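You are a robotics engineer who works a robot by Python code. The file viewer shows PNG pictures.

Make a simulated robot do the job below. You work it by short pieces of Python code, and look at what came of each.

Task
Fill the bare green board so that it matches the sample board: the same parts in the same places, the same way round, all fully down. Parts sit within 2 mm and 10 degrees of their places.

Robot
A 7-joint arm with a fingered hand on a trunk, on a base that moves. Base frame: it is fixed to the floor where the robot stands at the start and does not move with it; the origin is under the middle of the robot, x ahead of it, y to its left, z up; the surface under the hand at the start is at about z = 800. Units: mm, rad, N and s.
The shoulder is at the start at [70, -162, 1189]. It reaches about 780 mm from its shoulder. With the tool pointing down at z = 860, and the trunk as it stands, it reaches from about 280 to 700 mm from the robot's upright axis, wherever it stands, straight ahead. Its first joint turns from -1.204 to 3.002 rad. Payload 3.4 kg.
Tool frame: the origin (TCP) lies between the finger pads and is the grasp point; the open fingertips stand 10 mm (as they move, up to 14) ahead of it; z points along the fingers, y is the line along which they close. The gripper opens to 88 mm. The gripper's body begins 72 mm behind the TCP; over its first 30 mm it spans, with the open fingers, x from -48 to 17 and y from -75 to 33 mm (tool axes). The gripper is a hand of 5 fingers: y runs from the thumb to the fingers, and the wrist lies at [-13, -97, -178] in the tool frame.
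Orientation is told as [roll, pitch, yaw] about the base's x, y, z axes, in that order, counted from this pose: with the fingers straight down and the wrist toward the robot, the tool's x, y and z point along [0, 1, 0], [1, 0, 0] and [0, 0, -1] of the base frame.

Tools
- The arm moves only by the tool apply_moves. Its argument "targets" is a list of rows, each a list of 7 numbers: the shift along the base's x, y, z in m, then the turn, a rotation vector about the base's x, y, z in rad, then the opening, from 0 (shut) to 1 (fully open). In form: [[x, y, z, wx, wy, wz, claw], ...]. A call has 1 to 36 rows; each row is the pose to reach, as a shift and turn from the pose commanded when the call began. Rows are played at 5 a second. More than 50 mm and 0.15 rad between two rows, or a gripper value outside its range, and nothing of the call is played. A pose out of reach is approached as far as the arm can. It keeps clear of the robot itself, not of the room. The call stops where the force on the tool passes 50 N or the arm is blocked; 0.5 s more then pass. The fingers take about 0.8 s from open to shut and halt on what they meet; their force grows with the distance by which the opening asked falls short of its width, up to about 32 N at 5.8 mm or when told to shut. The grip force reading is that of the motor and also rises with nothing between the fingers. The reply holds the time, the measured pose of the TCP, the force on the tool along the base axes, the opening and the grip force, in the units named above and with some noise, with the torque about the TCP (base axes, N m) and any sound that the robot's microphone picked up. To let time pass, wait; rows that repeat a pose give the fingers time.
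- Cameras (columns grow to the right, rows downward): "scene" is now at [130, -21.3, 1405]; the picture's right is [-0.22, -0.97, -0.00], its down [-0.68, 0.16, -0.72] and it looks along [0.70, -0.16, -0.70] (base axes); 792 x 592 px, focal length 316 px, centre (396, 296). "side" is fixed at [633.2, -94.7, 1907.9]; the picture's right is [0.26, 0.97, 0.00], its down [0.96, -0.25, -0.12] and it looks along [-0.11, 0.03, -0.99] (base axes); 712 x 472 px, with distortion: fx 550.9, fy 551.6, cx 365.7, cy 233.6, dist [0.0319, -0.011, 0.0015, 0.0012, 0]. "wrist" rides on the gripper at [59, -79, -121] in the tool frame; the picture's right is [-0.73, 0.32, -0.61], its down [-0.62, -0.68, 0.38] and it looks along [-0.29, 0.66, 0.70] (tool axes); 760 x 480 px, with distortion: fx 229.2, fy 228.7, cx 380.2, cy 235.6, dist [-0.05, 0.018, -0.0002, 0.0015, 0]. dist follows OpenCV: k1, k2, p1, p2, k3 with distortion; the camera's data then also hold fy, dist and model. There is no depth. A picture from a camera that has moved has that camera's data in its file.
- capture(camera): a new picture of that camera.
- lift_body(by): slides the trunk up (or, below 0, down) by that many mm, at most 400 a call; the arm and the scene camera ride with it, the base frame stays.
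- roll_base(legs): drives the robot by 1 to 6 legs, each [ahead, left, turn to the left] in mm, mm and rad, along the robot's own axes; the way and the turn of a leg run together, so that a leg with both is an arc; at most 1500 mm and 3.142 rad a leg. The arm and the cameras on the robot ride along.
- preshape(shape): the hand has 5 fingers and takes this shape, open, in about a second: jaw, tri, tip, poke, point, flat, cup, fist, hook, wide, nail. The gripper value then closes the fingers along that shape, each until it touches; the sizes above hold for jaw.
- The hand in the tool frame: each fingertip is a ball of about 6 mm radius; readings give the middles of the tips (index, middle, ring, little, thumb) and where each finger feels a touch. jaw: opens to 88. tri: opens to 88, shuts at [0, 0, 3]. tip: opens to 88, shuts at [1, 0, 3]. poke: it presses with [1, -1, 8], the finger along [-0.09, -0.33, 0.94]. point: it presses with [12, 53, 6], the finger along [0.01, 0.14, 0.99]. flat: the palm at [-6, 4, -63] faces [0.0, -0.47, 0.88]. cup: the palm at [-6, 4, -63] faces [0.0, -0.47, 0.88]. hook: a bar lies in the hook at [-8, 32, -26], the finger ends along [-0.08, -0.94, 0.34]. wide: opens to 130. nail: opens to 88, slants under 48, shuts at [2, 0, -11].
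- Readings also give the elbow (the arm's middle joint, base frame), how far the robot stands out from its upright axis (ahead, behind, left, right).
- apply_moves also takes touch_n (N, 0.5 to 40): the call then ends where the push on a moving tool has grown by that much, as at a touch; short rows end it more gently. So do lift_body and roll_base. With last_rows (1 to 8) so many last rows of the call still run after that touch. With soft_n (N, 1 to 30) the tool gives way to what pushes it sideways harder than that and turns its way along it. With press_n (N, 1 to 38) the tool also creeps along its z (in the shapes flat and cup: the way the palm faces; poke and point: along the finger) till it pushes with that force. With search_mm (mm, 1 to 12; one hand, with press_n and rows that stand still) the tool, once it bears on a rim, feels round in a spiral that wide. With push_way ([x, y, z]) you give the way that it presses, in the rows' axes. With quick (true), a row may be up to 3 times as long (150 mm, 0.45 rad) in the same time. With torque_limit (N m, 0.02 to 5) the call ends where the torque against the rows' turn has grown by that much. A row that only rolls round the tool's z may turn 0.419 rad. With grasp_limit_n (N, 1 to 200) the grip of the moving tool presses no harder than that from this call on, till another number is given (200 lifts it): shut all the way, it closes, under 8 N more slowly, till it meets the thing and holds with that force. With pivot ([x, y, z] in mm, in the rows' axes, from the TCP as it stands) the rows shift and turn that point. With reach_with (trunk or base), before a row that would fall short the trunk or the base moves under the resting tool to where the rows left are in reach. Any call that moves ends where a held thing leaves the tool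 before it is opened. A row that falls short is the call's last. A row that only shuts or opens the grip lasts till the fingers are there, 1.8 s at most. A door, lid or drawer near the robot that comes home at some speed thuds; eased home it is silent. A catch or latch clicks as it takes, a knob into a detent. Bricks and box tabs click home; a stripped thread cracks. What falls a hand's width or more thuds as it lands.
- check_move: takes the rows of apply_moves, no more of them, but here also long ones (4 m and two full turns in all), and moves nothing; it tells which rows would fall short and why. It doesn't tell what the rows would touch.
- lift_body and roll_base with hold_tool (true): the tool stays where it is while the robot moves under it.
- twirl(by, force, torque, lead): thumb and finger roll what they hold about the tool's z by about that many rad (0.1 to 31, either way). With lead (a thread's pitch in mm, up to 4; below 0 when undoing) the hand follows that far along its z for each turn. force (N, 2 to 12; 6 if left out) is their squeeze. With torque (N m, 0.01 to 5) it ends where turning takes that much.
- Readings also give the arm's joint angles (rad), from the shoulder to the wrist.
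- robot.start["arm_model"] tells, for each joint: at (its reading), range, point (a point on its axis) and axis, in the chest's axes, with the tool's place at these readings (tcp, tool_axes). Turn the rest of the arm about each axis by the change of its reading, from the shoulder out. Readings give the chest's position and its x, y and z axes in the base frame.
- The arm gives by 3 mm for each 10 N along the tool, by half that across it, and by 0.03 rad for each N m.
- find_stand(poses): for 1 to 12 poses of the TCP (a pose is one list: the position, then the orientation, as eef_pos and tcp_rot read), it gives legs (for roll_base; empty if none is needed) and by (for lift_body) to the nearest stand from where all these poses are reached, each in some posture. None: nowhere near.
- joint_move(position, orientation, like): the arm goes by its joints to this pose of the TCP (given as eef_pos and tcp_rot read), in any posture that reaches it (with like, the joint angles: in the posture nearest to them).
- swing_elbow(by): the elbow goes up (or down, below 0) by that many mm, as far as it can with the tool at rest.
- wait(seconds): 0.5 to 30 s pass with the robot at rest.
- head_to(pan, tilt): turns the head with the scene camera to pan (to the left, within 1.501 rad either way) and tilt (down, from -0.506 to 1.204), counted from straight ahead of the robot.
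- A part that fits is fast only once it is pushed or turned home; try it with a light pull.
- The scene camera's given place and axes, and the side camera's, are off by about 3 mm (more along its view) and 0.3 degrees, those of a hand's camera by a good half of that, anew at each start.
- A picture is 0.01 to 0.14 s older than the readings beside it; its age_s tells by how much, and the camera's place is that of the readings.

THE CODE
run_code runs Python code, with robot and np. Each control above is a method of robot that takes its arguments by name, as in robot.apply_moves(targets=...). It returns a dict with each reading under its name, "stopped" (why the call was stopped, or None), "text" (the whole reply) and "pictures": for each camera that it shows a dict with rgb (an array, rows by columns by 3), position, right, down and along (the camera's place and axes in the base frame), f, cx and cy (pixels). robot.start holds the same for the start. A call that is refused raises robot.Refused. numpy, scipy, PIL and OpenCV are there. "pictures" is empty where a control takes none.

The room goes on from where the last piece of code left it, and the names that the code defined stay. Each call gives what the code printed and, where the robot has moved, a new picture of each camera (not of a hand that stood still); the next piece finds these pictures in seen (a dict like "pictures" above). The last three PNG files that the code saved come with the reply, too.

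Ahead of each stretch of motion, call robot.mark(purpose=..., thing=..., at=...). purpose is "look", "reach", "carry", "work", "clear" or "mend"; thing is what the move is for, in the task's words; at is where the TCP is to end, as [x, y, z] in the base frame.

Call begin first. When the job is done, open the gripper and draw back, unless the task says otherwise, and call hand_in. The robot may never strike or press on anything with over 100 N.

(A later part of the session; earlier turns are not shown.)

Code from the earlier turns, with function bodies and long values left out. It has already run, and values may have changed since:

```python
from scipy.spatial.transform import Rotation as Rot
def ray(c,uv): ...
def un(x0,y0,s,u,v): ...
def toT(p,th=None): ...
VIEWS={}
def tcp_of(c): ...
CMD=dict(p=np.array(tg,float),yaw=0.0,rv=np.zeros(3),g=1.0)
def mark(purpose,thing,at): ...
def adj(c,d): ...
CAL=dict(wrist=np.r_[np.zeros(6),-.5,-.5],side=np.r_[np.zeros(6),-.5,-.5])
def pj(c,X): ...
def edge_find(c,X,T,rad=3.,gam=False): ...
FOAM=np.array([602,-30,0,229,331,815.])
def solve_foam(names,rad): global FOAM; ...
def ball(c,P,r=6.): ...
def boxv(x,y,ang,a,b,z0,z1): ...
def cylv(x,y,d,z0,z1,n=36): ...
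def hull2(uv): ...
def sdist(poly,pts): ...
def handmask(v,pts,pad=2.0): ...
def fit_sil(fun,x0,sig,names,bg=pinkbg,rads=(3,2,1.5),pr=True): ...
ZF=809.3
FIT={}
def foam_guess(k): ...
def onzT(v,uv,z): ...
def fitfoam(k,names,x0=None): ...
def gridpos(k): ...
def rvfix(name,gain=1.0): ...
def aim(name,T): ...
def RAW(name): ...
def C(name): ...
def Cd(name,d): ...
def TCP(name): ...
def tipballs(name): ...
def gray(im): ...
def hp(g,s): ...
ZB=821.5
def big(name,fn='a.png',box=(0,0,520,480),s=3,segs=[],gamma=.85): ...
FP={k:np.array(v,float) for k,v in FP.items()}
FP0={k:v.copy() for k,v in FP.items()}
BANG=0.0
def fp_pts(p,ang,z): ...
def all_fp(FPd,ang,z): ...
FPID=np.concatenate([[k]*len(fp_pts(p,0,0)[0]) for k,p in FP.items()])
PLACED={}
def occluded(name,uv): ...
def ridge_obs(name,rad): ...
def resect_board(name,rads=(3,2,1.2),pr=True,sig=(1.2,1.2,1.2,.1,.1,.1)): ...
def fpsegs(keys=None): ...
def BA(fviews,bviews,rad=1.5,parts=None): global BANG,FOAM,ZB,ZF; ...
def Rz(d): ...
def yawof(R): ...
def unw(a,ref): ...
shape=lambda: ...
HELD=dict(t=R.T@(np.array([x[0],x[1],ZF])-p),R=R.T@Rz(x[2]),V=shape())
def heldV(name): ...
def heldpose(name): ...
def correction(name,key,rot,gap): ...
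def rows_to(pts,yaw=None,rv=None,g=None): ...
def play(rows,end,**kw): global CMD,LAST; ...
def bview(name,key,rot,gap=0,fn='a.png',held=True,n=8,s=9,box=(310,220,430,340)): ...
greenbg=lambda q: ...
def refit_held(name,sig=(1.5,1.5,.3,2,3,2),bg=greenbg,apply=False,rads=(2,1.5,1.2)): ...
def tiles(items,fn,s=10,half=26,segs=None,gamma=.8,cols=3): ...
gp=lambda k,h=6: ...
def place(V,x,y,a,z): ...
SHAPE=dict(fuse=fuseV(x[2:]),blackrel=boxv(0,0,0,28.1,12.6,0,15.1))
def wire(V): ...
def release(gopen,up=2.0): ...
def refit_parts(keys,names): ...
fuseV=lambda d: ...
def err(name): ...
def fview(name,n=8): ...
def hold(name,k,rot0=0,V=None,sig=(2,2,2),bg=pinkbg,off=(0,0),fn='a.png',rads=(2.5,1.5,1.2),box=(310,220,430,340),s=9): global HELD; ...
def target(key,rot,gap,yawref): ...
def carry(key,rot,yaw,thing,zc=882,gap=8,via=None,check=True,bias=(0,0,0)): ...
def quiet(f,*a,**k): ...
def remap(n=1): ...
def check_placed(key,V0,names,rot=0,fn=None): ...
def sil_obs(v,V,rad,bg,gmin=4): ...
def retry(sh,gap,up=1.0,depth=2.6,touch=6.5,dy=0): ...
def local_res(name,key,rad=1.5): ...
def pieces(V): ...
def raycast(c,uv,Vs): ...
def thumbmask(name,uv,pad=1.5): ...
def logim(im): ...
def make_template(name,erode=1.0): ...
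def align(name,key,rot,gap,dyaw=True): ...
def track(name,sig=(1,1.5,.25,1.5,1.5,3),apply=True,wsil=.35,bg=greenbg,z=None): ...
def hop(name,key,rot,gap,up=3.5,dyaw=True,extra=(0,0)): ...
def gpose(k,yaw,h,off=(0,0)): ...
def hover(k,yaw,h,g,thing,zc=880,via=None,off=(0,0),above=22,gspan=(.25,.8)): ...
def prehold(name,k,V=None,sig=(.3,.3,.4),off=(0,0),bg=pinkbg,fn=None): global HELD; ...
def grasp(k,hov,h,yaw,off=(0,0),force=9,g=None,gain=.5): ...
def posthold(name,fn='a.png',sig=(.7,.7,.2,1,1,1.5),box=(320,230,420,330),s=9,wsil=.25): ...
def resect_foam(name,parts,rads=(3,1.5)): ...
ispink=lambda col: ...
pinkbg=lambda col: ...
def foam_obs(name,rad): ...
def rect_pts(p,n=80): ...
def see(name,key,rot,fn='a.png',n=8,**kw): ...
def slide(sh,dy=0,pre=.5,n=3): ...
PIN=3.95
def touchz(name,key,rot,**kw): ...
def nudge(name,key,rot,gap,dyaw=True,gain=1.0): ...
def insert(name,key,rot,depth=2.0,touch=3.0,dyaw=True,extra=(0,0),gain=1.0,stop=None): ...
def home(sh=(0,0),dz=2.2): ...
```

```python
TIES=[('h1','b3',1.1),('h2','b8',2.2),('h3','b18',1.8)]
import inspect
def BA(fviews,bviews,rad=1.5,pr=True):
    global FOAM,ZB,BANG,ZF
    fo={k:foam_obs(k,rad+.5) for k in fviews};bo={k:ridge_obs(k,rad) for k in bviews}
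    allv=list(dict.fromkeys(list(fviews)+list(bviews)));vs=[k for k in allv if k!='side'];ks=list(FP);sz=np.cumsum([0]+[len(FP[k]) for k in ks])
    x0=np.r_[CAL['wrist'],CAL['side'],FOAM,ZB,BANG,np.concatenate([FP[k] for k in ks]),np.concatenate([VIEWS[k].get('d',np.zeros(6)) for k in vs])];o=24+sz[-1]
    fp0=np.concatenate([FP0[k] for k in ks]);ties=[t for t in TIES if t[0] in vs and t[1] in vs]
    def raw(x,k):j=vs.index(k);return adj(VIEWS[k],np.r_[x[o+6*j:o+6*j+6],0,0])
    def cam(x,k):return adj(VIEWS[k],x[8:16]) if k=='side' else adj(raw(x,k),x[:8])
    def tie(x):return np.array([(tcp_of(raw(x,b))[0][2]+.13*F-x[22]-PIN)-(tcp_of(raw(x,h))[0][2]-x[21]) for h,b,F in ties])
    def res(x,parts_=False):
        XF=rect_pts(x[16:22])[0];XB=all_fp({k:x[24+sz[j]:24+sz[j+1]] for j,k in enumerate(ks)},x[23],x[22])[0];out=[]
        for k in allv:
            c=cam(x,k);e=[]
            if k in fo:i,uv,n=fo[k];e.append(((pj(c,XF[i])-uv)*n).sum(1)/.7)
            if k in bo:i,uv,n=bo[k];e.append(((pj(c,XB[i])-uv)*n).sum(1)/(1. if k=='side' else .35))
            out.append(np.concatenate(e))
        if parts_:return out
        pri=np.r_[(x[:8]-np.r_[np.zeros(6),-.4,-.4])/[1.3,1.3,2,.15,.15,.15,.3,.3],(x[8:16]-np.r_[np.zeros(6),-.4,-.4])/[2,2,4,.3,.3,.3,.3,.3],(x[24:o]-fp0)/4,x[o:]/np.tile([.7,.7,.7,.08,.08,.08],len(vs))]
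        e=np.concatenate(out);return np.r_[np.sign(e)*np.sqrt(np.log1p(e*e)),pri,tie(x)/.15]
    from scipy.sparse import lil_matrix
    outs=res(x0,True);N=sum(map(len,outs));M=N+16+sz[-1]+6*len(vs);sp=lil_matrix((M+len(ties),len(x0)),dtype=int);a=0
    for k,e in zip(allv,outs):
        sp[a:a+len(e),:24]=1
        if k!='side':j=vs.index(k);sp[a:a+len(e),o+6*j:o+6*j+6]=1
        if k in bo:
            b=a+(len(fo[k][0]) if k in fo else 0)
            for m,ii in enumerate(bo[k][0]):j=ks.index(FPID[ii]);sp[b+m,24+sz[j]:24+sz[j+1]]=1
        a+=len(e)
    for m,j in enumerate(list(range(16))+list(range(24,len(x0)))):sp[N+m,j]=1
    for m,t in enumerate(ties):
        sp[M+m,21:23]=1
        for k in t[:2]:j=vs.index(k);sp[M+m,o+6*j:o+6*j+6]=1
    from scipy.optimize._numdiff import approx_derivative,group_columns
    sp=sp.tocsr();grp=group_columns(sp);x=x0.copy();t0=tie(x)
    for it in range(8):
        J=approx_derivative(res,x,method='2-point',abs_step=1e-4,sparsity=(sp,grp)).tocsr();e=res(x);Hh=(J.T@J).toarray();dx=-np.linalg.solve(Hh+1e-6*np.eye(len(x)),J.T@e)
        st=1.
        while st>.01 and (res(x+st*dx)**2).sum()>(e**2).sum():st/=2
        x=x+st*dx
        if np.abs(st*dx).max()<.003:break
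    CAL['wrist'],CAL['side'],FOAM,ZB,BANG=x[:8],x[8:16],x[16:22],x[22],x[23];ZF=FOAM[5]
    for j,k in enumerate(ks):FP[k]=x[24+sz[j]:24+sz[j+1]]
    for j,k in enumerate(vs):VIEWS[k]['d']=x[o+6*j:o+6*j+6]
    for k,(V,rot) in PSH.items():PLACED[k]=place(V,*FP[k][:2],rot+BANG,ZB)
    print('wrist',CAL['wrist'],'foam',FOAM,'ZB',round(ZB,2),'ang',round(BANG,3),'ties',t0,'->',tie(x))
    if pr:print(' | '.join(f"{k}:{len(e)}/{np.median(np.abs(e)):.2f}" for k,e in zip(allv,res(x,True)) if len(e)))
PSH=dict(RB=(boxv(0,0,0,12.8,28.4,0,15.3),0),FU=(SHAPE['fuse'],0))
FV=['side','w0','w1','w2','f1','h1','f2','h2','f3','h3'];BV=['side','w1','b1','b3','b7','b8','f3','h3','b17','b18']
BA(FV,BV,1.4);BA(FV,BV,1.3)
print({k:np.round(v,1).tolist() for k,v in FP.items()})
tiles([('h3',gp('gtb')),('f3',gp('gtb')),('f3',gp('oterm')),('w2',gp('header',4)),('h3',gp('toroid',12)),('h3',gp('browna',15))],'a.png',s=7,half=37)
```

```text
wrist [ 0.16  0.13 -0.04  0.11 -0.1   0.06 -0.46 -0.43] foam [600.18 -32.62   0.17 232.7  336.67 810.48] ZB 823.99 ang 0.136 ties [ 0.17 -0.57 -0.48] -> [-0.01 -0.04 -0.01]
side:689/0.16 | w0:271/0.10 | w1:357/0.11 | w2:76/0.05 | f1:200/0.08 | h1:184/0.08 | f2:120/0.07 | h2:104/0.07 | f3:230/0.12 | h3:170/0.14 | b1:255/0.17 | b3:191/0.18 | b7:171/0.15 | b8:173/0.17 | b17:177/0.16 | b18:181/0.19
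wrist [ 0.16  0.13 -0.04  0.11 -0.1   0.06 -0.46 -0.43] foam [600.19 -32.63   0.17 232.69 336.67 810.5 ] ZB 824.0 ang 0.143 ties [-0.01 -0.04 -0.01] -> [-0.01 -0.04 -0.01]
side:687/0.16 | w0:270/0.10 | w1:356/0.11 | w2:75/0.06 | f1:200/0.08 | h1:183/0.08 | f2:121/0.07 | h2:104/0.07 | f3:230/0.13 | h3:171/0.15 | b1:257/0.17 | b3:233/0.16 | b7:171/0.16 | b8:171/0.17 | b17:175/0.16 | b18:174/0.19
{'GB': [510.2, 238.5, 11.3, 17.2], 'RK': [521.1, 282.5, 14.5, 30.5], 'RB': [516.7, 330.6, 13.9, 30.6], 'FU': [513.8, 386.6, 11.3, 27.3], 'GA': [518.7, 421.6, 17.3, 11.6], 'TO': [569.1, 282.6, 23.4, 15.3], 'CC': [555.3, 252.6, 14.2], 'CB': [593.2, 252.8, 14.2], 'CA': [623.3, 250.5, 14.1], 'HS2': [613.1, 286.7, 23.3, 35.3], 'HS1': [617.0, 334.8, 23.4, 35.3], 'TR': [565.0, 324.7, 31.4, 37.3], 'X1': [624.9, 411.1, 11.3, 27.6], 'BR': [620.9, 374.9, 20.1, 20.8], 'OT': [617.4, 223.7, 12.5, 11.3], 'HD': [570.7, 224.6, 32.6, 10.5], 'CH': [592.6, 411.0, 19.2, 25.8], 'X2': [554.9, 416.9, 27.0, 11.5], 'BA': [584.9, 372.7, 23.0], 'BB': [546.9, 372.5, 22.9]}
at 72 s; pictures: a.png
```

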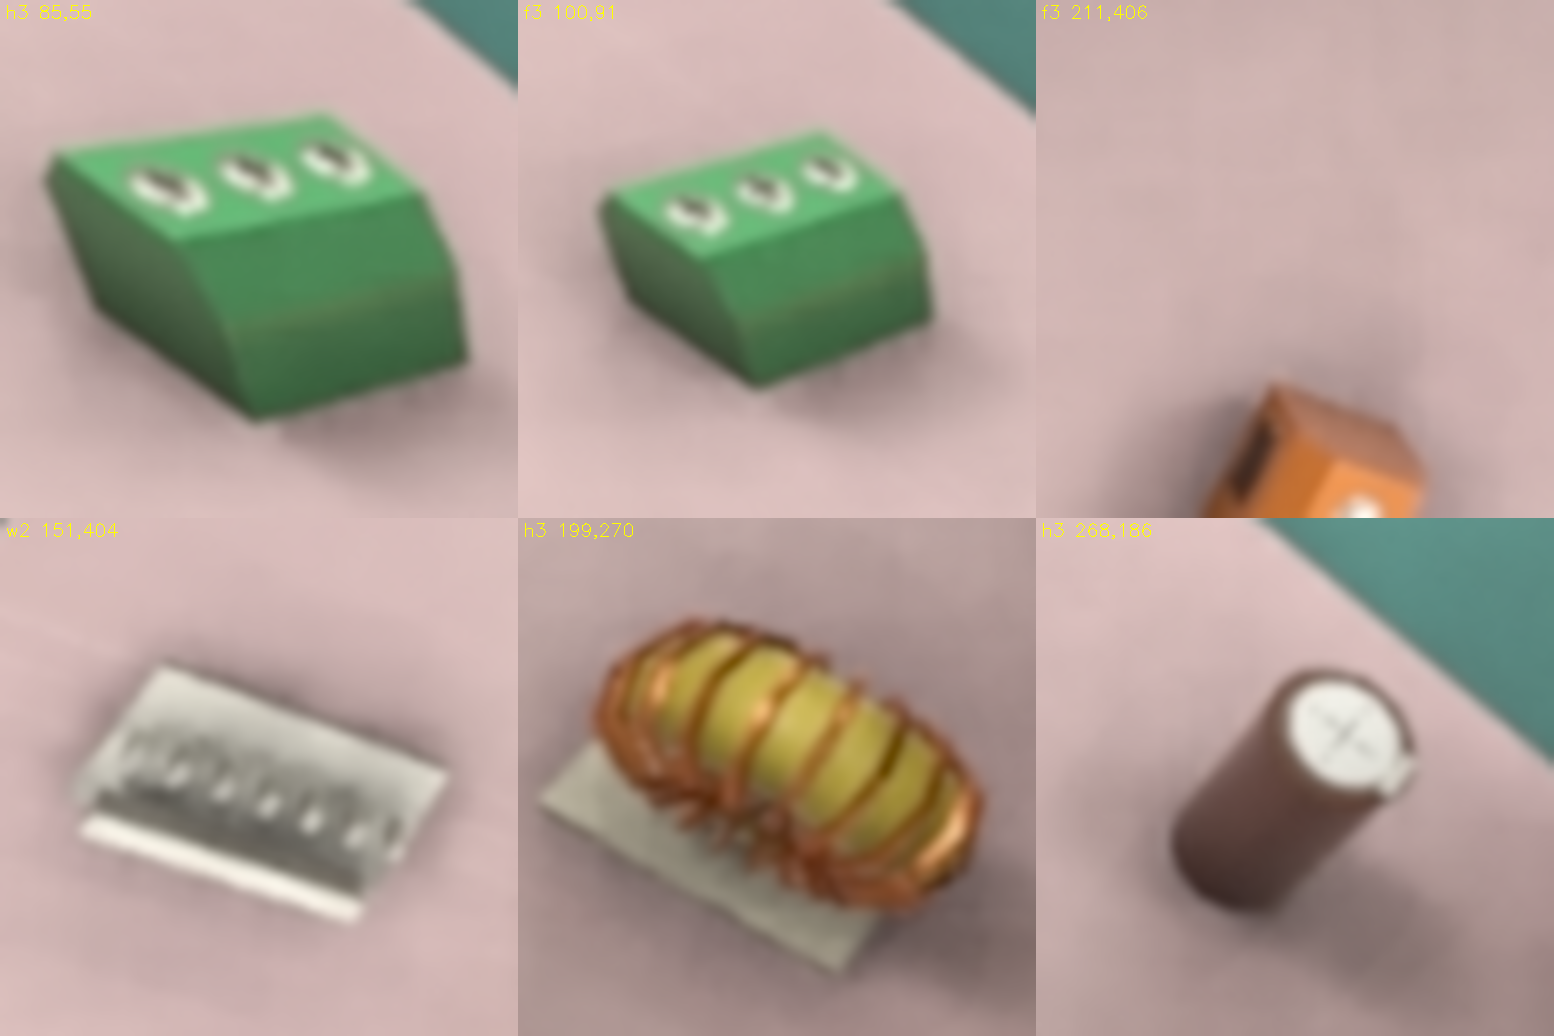

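```python
def termV(L,w=9.3,wt=6.6,h1=7.5,h=12.6):
    pr=[(-w/2,0),(w/2,0),(w/2,h1),(wt/2,h),(-wt/2,h),(-w/2,h1)]
    return np.array([[x,y,z] for x in(-L/2,L/2) for y,z in pr])
vs=['w0','w1','f1','h1','f2','h2','f3','h3']
x=fit_sil(lambda x:place(termV(*x[2:]),x[0],x[1],FOAM[2],ZF),[*gridpos('gtb'),15.3,9.3,6.6,7.5,12.6],[.3,.3,1,1,2,2,2],vs);print(x[:2]-gridpos('gtb'),x[2:])
SHAPE['gtb']=SHAPE['gta']=termV(*x[2:]);SHAPE['oterm']=termV(x[2]-5.05,*x[3:])
for k in('gta','gtb','oterm'):FIT[k]=(FIT[k][0],place(SHAPE[k],*gridpos(k),FOAM[2],ZF))
for k in('biga','bigb'):FIT[k]=(FIT[k][0],cylv(*gridpos(k),21.3,ZF,ZF+35.5))
for k in('browna','brownb','bluecap'):FIT[k]=(FIT[k][0],cylv(*gridpos(k),12.4,ZF,ZF+24.6))
FIT['xa']=(FIT['xa'][0],boxv(*gridpos('xa'),FOAM[2],9.5,25.3,ZF,ZF+18.6));FIT['xb']=(FIT['xb'][0],boxv(*gridpos('xb'),FOAM[2],25.3,9.5,ZF,ZF+18.6))
FP['HD']=np.array([572.1,224.6,29.8,10.5]);FP0['HD']=FP['HD'].copy()
for nme in('b17','b18','w1','f3'):local_res(nme,'HD')
def done(key,rot,thing,g,up=1.5):
    mark('clear',thing,(*FP[key][:2],880));PSH[key]=(HELD['V'],rot);PLACED[key]=place(HELD['V'],*FP[key][:2],rot+BANG,ZB)
    a=toT(CMD['p']);rows,end=rows_to([a+[0,0,up]],g=g);return play(rows,end)
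done('RK',-90,'black relay',.39)
if hover('gtb',180,14.2,.27,'green terminal'):
    fview('f4');prehold('f4','gtb',fn='a.png')
tiles([('h3',gp('gtb')),('f2',gp('gtb')),('w1',gp('gta'))],'b.png',s=7,half=37,segs=[wire(FIT[k][1]) for k in('gtb','gtb','gta')])
```

```text
w0:35/0.24 f1:54/0.13 h1:72/0.13 f2:31/0.17 h2:26/0.31 f3:92/0.43 h3:177/0.15
[0.11 0.44] [15.44 10.61  5.3   8.73 14.11]
b17 HD [('front', 5, -0.53), ('right', 8, -0.02), ('back', 5, -0.04), ('left', 8, -0.0)]
b18 HD [('front', 5, -0.42), ('right', 8, -0.02), ('back', 6, -0.07), ('left', 8, -0.0)]
w1 HD [('right', 8, 0.09), ('back', 8, 0.02), ('left', 7, 0.06)]
f3 HD [('front', 5, -0.4), ('right', 3, 0.17), ('back', 6, 0.05), ('left', 8, 0.22)]
t 72.7 stop None eef [521.29 282.32 836.8 ] F [ 0.25 -0.25  0.  ] M [-0.03, -0.04, -0.04] open 31.7 gf 0.1 tips [0.7, 22.7, 3.4] [-0.3, -23.9, 3.5] q [0.017, 0.902, -0.89, 1.986, 0.738, -0.635, -0.286] cz 1324.1
   > touch: [[0.0, 33.0, -4.4], -, -, -, -]
   > joints allow a turn about the tool's z of: [1.396, -3.84]
15 every row is in reach
t 76.0 stop None eef [518.25 -58.69 845.  ] F [ 0.22 -2.1   0.1 ] M [0.0, 0.01, 0.0] open 25.0 gf 0.0 tips [-0.2, 17.7, 2.6] [-0.3, -18.4, 2.2] q [0.026, 1.422, -1.1, 1.607, 1.745, -1.066, -2.702] cz 1324.4
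   > joints allow a turn about the tool's z of: [1.047, -2.094]
f4 tcp [518.64 -58.   843.84] [  -0.18   -0.26 -179.68] cmd [517.17 -59.68 846.7 ] 180.17095386399808
f4 d [ 0.18 -0.12 -1.1  -0.   -0.09  0.08] tcp [519.13 -58.05 844.93] edges [20, 31, 34, 0] board 0 sd z 0.21
    f4:67/0.12
off grid [0.13 0.25 0.02]
at 76 s; pictures: scene, wrist, side, a.png, b.png
```

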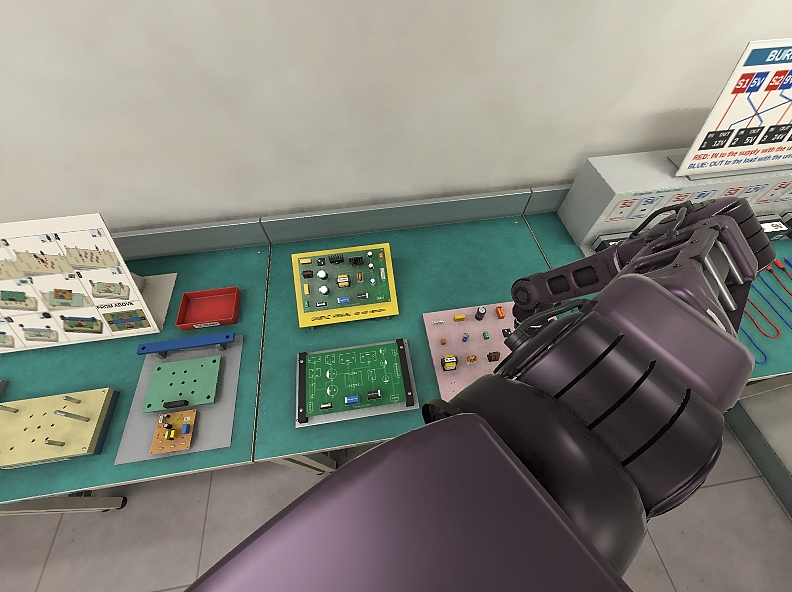

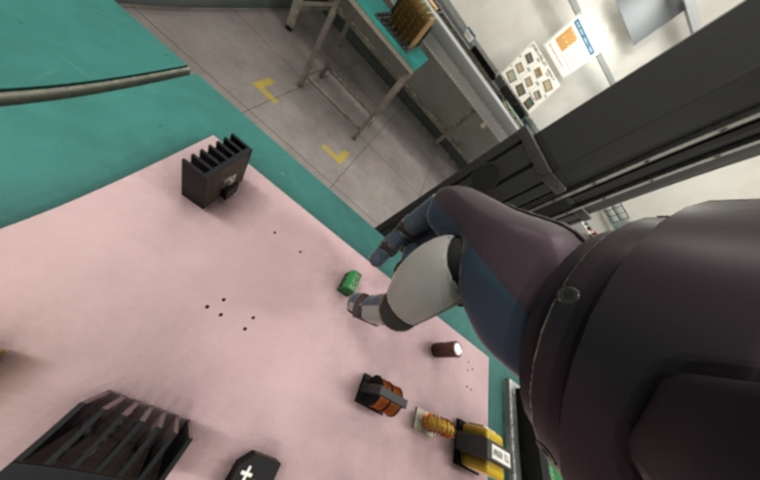

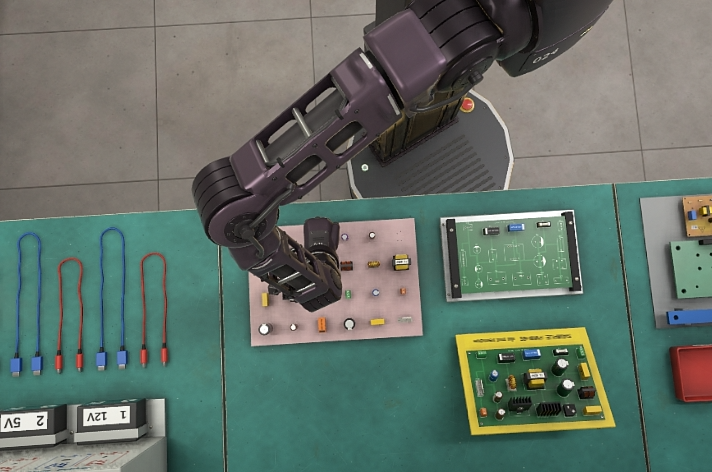

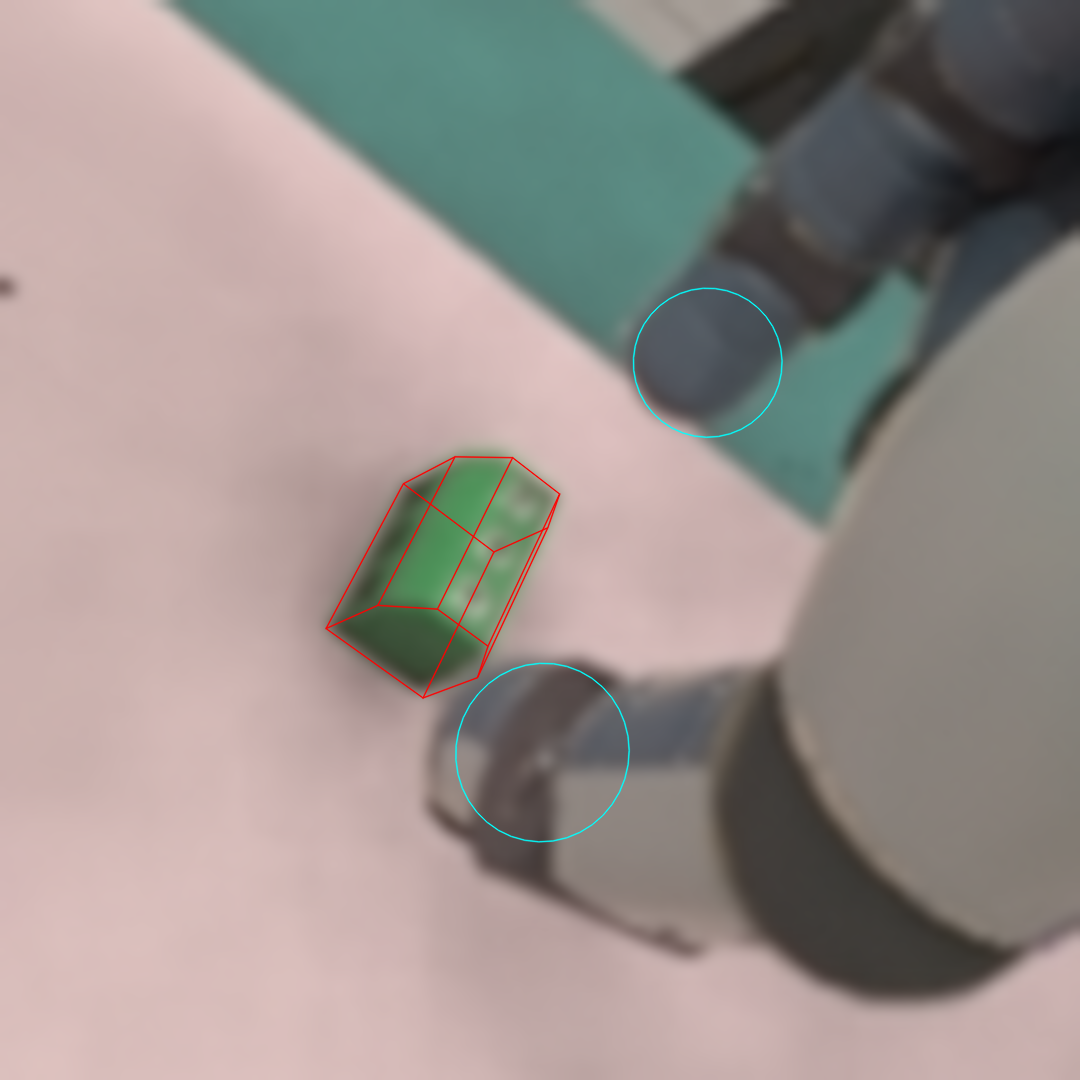

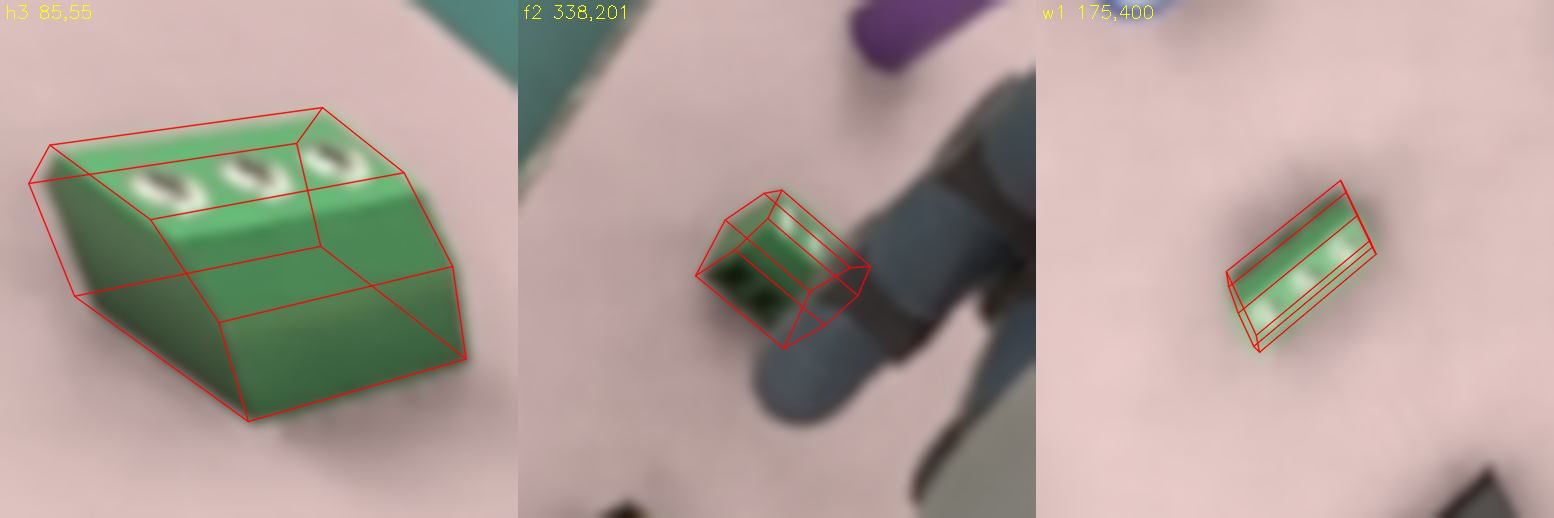

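```python
def onplane(name,uv,P0,N):
    c=C(name);o=toT(c['position']);D=toT(ray(c,uv));t=((np.array(P0)-o)@N)/(D@N);return o+D*t[:,None]
g=gridpos('gtb');uv=[un(85,55,7,*p) for p in[(55,152),(178,240),(228,325),(252,420),(97,305),(45,180)]]
print(onplane('h3',uv,[g[0]+7.65,0,0],np.array([1,0,0.]))-[*g,ZF])
uv=[un(85,55,7,*p) for p in[(325,113),(425,195),(455,270),(467,358)]]
print(onplane('h3',uv,[g[0]-7.65,0,0],np.array([1,0,0.]))-[*g,ZF])
def termV(L,w,yf,yb,hf,hb,h):
    pr=[(-w/2,0),(w/2,0),(w/2,hb),(yb,h),(yf,h),(-w/2,hf)]
    return np.array([[x,y,z] for x in(-L/2,L/2) for y,z in pr])
vs=['w0','f1','h1','f2','h2','f3','h3','f4']
x=fit_sil(lambda x:place(termV(*x[2:]),x[0],x[1],FOAM[2],ZF),[*g,15.3,9.3,-2,3.5,8,8,13],[.2,.2,.3,.3,2,2,2,2,2],vs);print(x[:2]-g,x[2:])
V=place(termV(*x[2:]),x[0],x[1],FOAM[2],ZF)
tiles([('h3',gp('gtb')),('f2',gp('gtb')),('f4',gp('gtb'))],'b.png',s=7,half=37,segs=[wire(V)]*3)
```

```text
[[ 7.65 -2.54 13.67]
 [ 7.65  4.14 14.01]
 [ 7.65  5.93  9.09]
 [ 7.65  5.63  0.39]
 [ 7.65 -3.86  0.68]
 [ 7.65 -4.08 10.14]]
[[-7.65 -2.47 13.86]
 [-7.65  4.09 13.69]
 [-7.65  5.56  8.67]
 [-7.65  5.51  0.31]]
    w0:35/0.23 f1:55/0.09 h1:72/0.07 f2:31/0.20 h2:26/0.28 f3:95/0.34 h3:169/0.19 f4:70/0.10
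[0.11 0.34] [15.52 10.7  -2.59  2.87  8.19  8.29 14.04]
at 76 s; pictures: b.png
```

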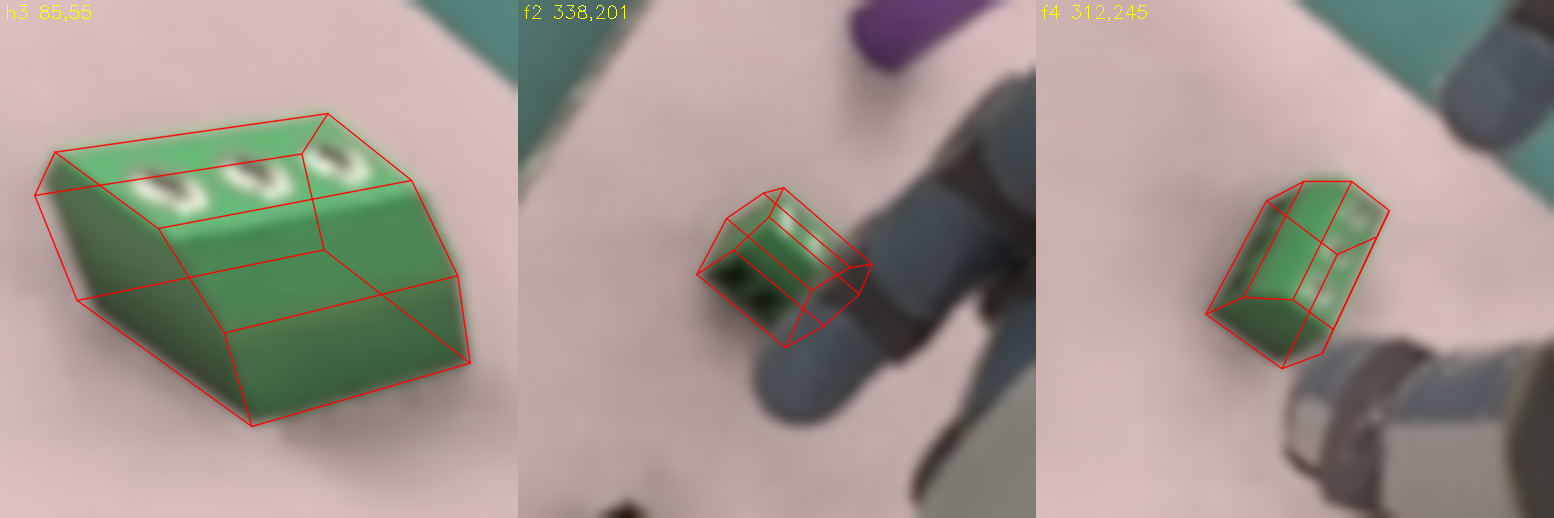

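```python
SHAPE['gtb']=SHAPE['gta']=termV(15.4,9.6,-3.35,3.35,8.7,8.7,13.5);SHAPE['oterm']=termV(10.4,9.6,-3.35,3.35,8.7,8.7,13.5)
for k in('gta','gtb','oterm'):FIT[k]=(FIT[k][0],place(SHAPE[k],*gridpos(k),FOAM[2],ZF))
prehold('f4','gtb',sig=(.5,.5,.5),fn='b.png')
grasp('gtb','f4',14.0,180,force=5.5,g=.24,gain=.6)
fview('h4');posthold('h4')
```

```text
f4:69/0.18
off grid [ 0.06 -0.06  0.17]
hover err [ 1.96  1.63 -1.77  0.17]
t 78.4 stop None eef [515.81 -61.32 825.1 ] F [-1.43  0.02  0.4 ] M [-0.01, 0.04, -0.03] open 12.0 gf 5.3 tips [-0.3, 10.0, 3.8] [-0.2, -13.1, 1.9] q [0.021, 1.363, -1.105, 1.532, 1.73, -1.059, -2.73] cz 1324.4
   > mean force: [-0.46, 0.0, 0.18]
   > touch: [[0.2, 7.2, 2.8], -, -, -, [0.3, -9.5, 2.4]]
   > joints allow a turn about the tool's z of: [1.222, -2.269]
h4 tcp [516.12 -61.1  823.56] [  -0.03   -0.17 -179.69] cmd [516.06 -60.71 825.56] 180.06834121486287
h4 d [ 0.09  0.04 -0.5   0.03 -0.09  0.05] tcp [516.43 -60.91 824.08] edges [7, 28, 31, 0] board 0 sd z 0.19
h4 track [-0.13 -0.24 -0.01 -0.05  0.27  0.  ] sd [0.13 0.18 0.19 0.9  0.83 0.97] res 0.057 base shift [-0.08 -0.23 -0.  ]
in tool [-0.93  0.12 13.58]
at 78 s; pictures: scene, wrist, side, b.png, a.png
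```

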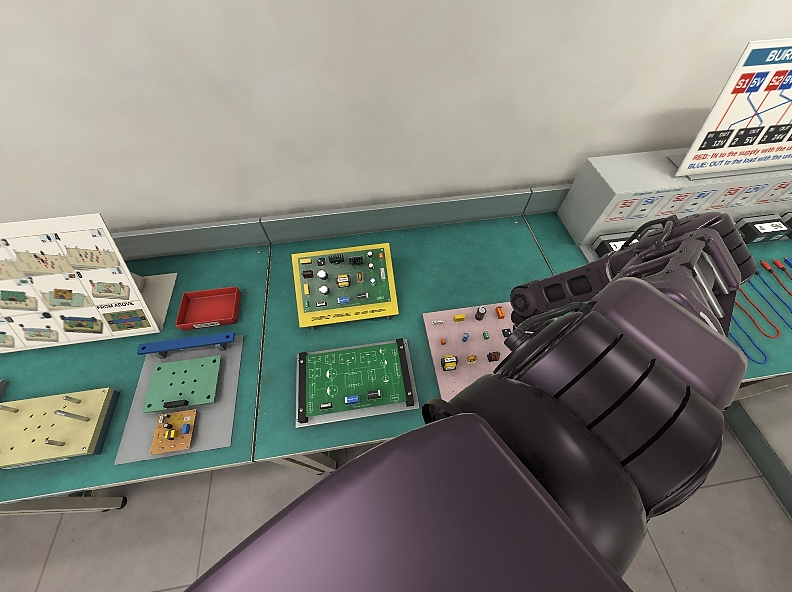

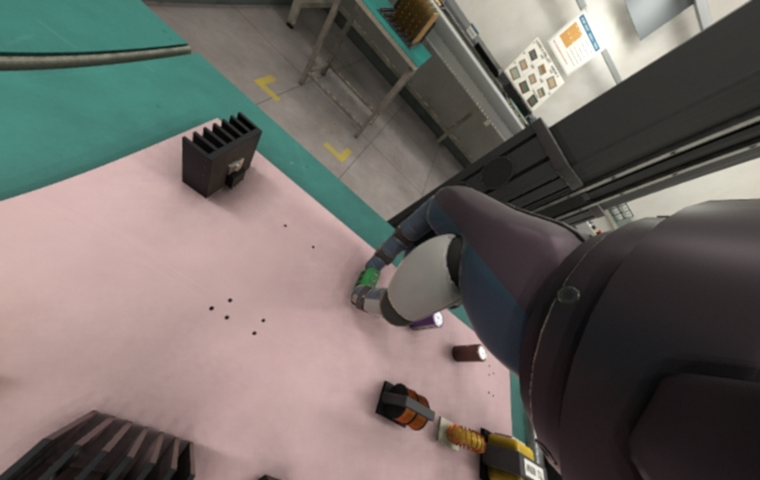

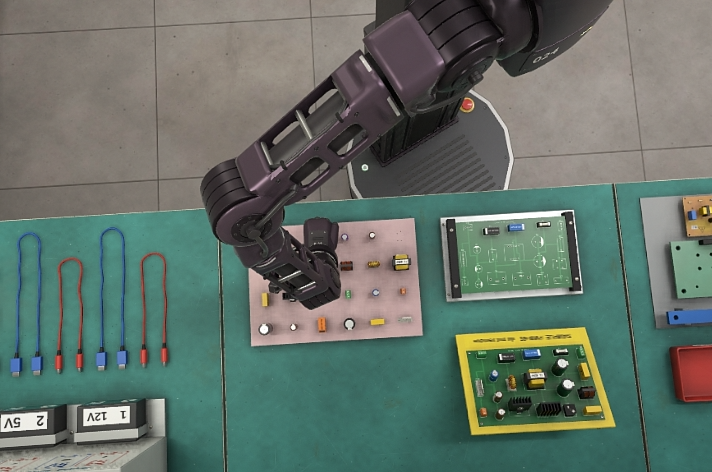

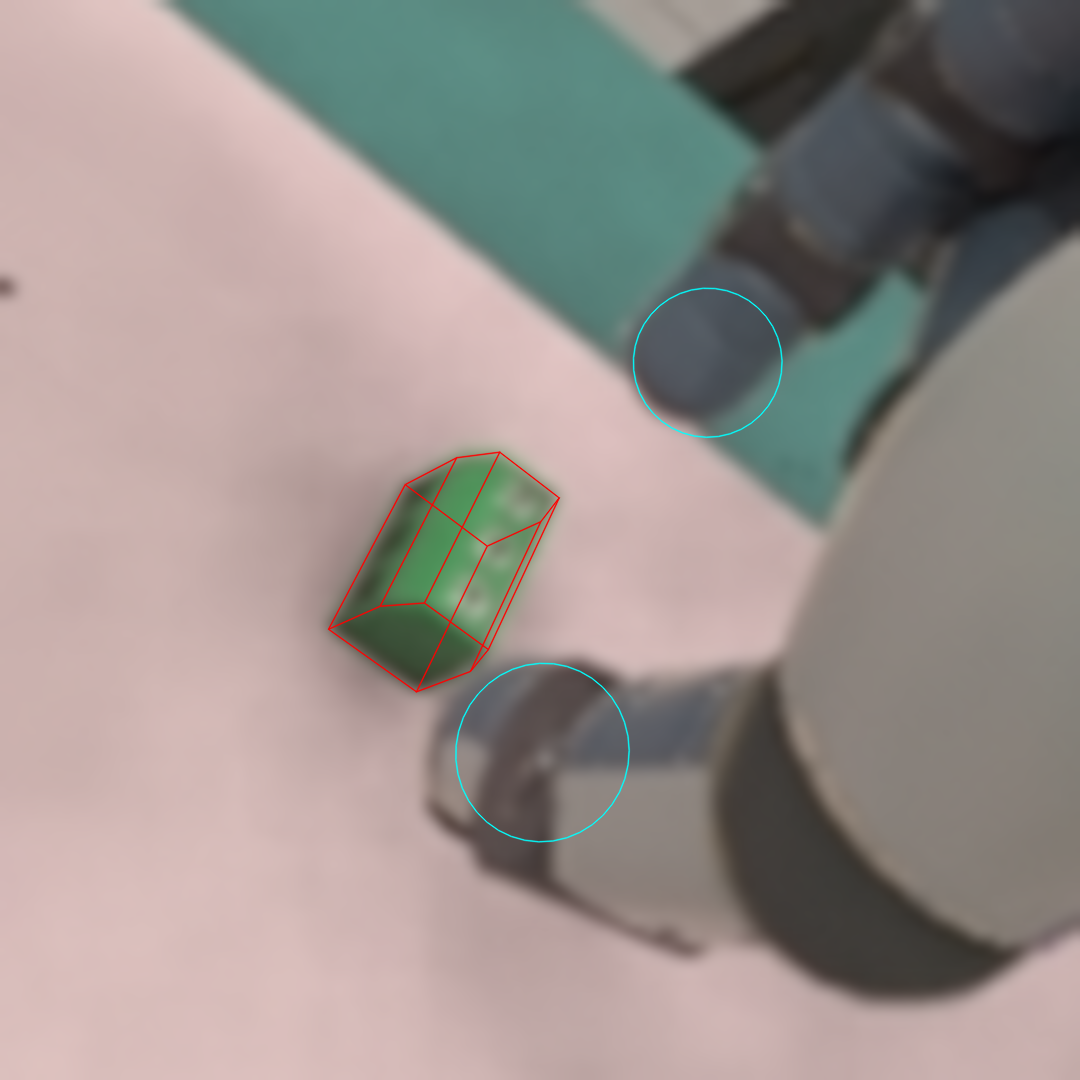

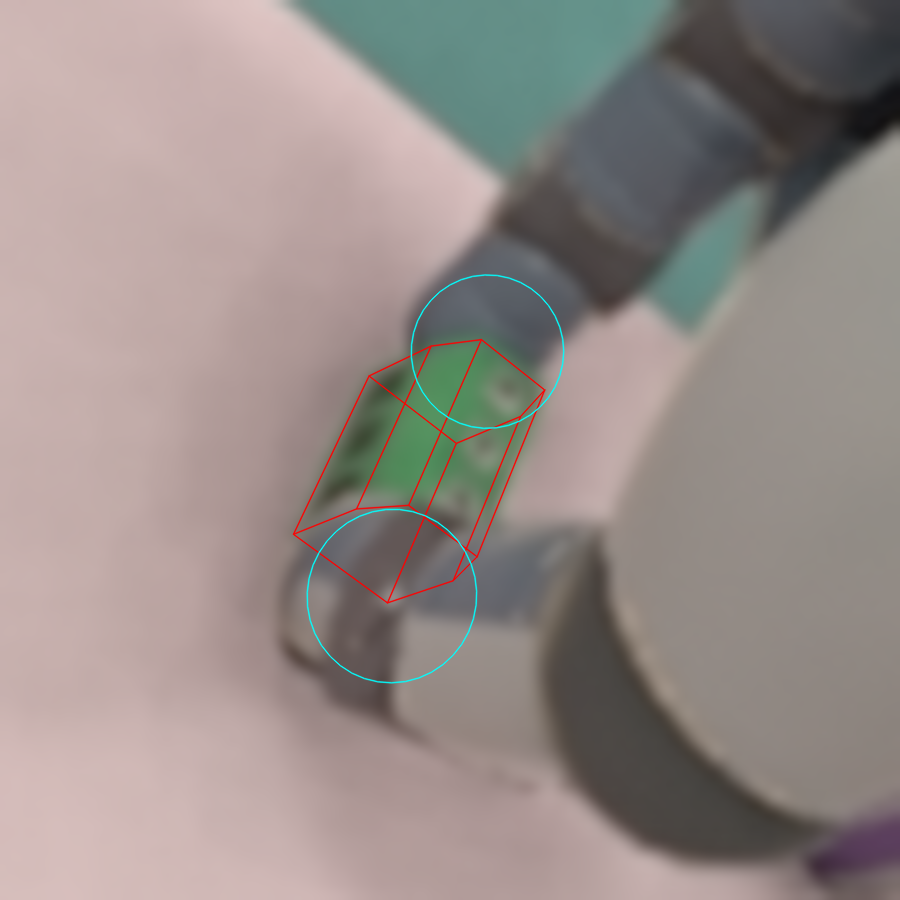

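```python
if carry('GB',-90,90,'green terminal',gap=6.8,zc=875):
    see('b24','GB',-90,wsil=0)
    tiles([('b24',np.r_[FP[k][:2],ZB+7]) for k in('RK','RB','FU')],'b.png',s=10,half=26,segs=[wire(PLACED[k]) for k in('RK','RB','FU')])
```

```text
18 every row is in reach
t 82.5 stop None eef [509.04 239.49 843.5 ] F [ 0.31  0.47 -0.1 ] M [-0.02, 0.0, 0.0] open 12.5 gf 5.7 tips [1.1, 9.9, 2.8] [-0.2, -13.1, 1.9] q [-0.087, 1.038, -0.881, 2.061, 0.686, -0.531, -0.213] cz 1324.3
   > touch: [[-0.5, 7.6, 2.3], -, -, -, [-0.6, -9.2, 1.7]]
   > joints allow a turn about the tool's z of: [1.396, -3.665]
b24 tcp [509.5  239.7  843.09] [-0.02  0.02 90.2 ] cmd [509.26 238.35 844.38] 90.0952046672021
b24 d [ 0.38 -0.14 -0.66  0.01  0.07  0.02] n 88 med 0.108 tcp [509.39 239.4  843.73]
b24 track [ 0.26 -0.25  0.01  0.3   0.02 -0.15] sd [0.12 0.18 0.24 0.9  0.71 0.86] res 0.031 base shift [ 0.26 -0.29  0.01]
b24 base off [-0.13  0.74  6.14] turn needed (deg) [ 0.52 -0.42 -0.29]
arm err [ 0.13  1.05 -0.65  0.14]
at 83 s; pictures: scene, wrist, side, a.png, b.png
```

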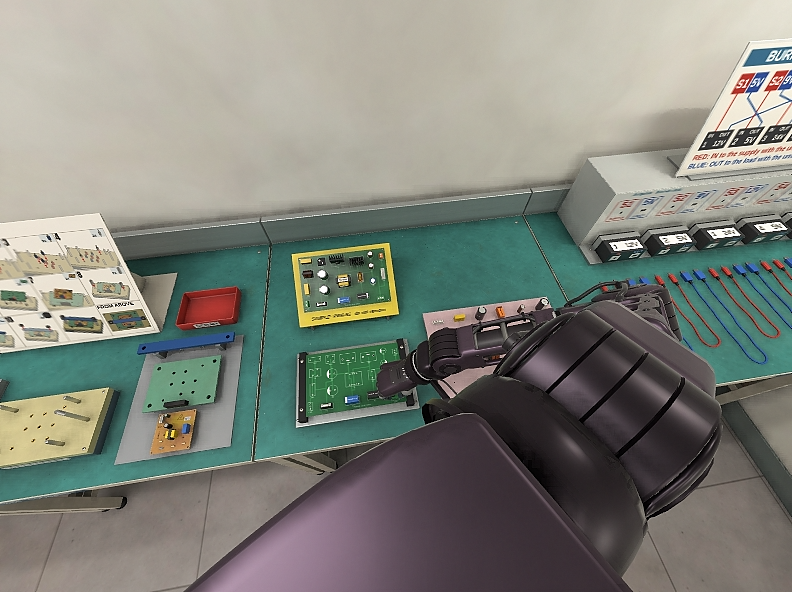

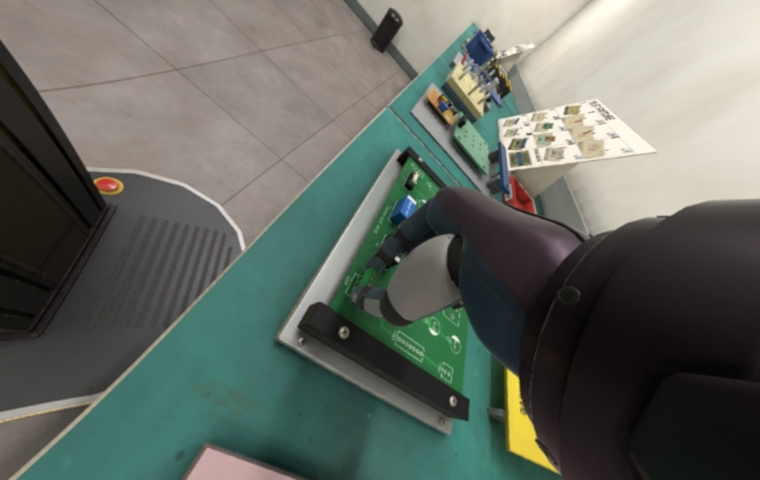

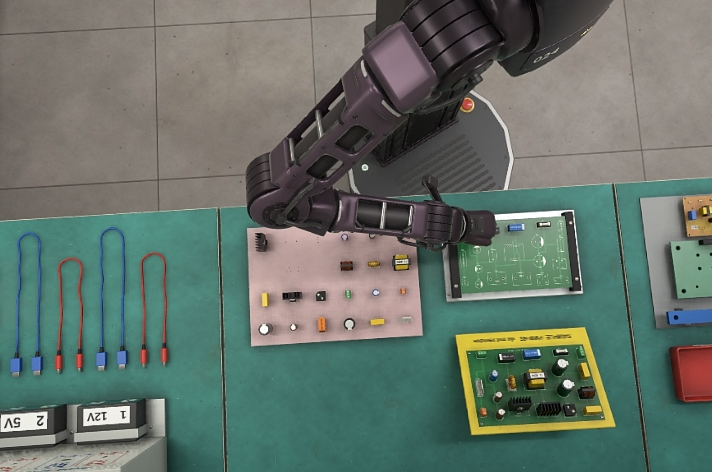

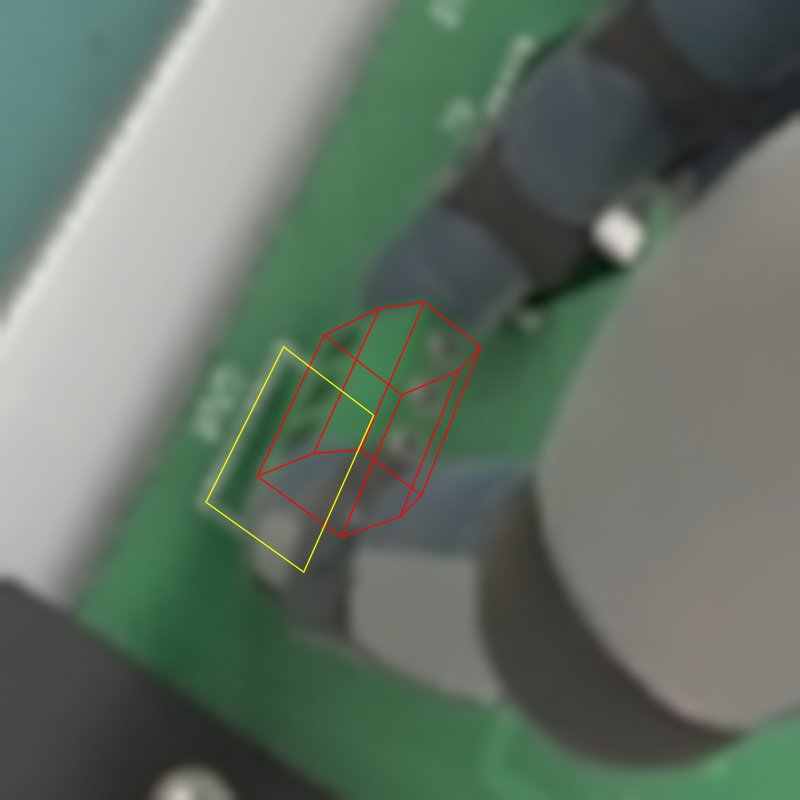

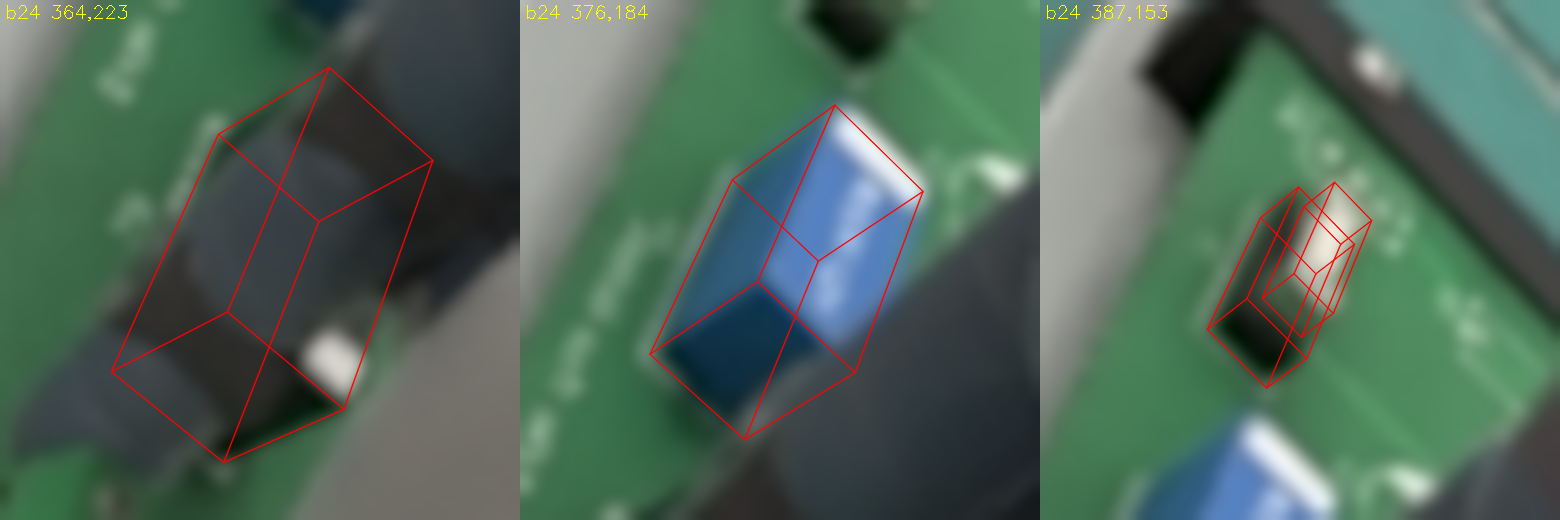

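```python
insert('b24','GB',-90,touch=2.5)
see('b25','GB',-90,wsil=0)
```

```text
pins off [-0.15  0.71  6.14] dyaw 0 shift [ 0.15 -0.71]
t 84.3 stop stopped in row 7: the force on the tool changed by as much as was asked; the commanded pose now lies on the row's line, as far along as the tool got eef [509.53 238.06 841.5 ] F [-0.41 -1.51  1.5 ] M [0.0, 0.01, 0.0] open 12.5 gf 5.7 tips [1.1, 9.9, 2.8] [-0.3, -14.1, 1.4] q [-0.086, 1.04, -0.885, 2.051, 0.691, -0.52, -0.222] cz 1324.3
   > touch: [[1.0, 6.6, 3.6], -, -, -, [-0.5, -9.9, 1.3]]
   > joints allow a turn about the tool's z of: [1.396, -3.665]
   > stopped in row 7: the force on the tool changed by as much as was asked; the commanded pose now lies on the row's line, as far along as the tool got
b25 tcp [509.48 238.81 841.35] [-0.09  0.18 90.19] cmd [509.41 237.64 841.05] 90.0952046672021
b25 d [-0.23  0.97 -0.47  0.    0.08 -0.  ] n 83 med 0.105 tcp [509.64 237.69 841.06]
b25 track [ 0.23 -0.17 -0.01  0.3   0.78 -0.64] sd [0.13 0.18 0.25 1.   0.84 0.92] res 0.04 base shift [ 0.35 -0.21  0.  ]
b25 base off [ 0.03 -0.92  3.48] turn needed (deg) [ 0.67 -1.13 -0.76]
arm err [ 0.22  0.06 -0.13  0.12]
at 84 s; pictures: scene, wrist, side, a.png
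```

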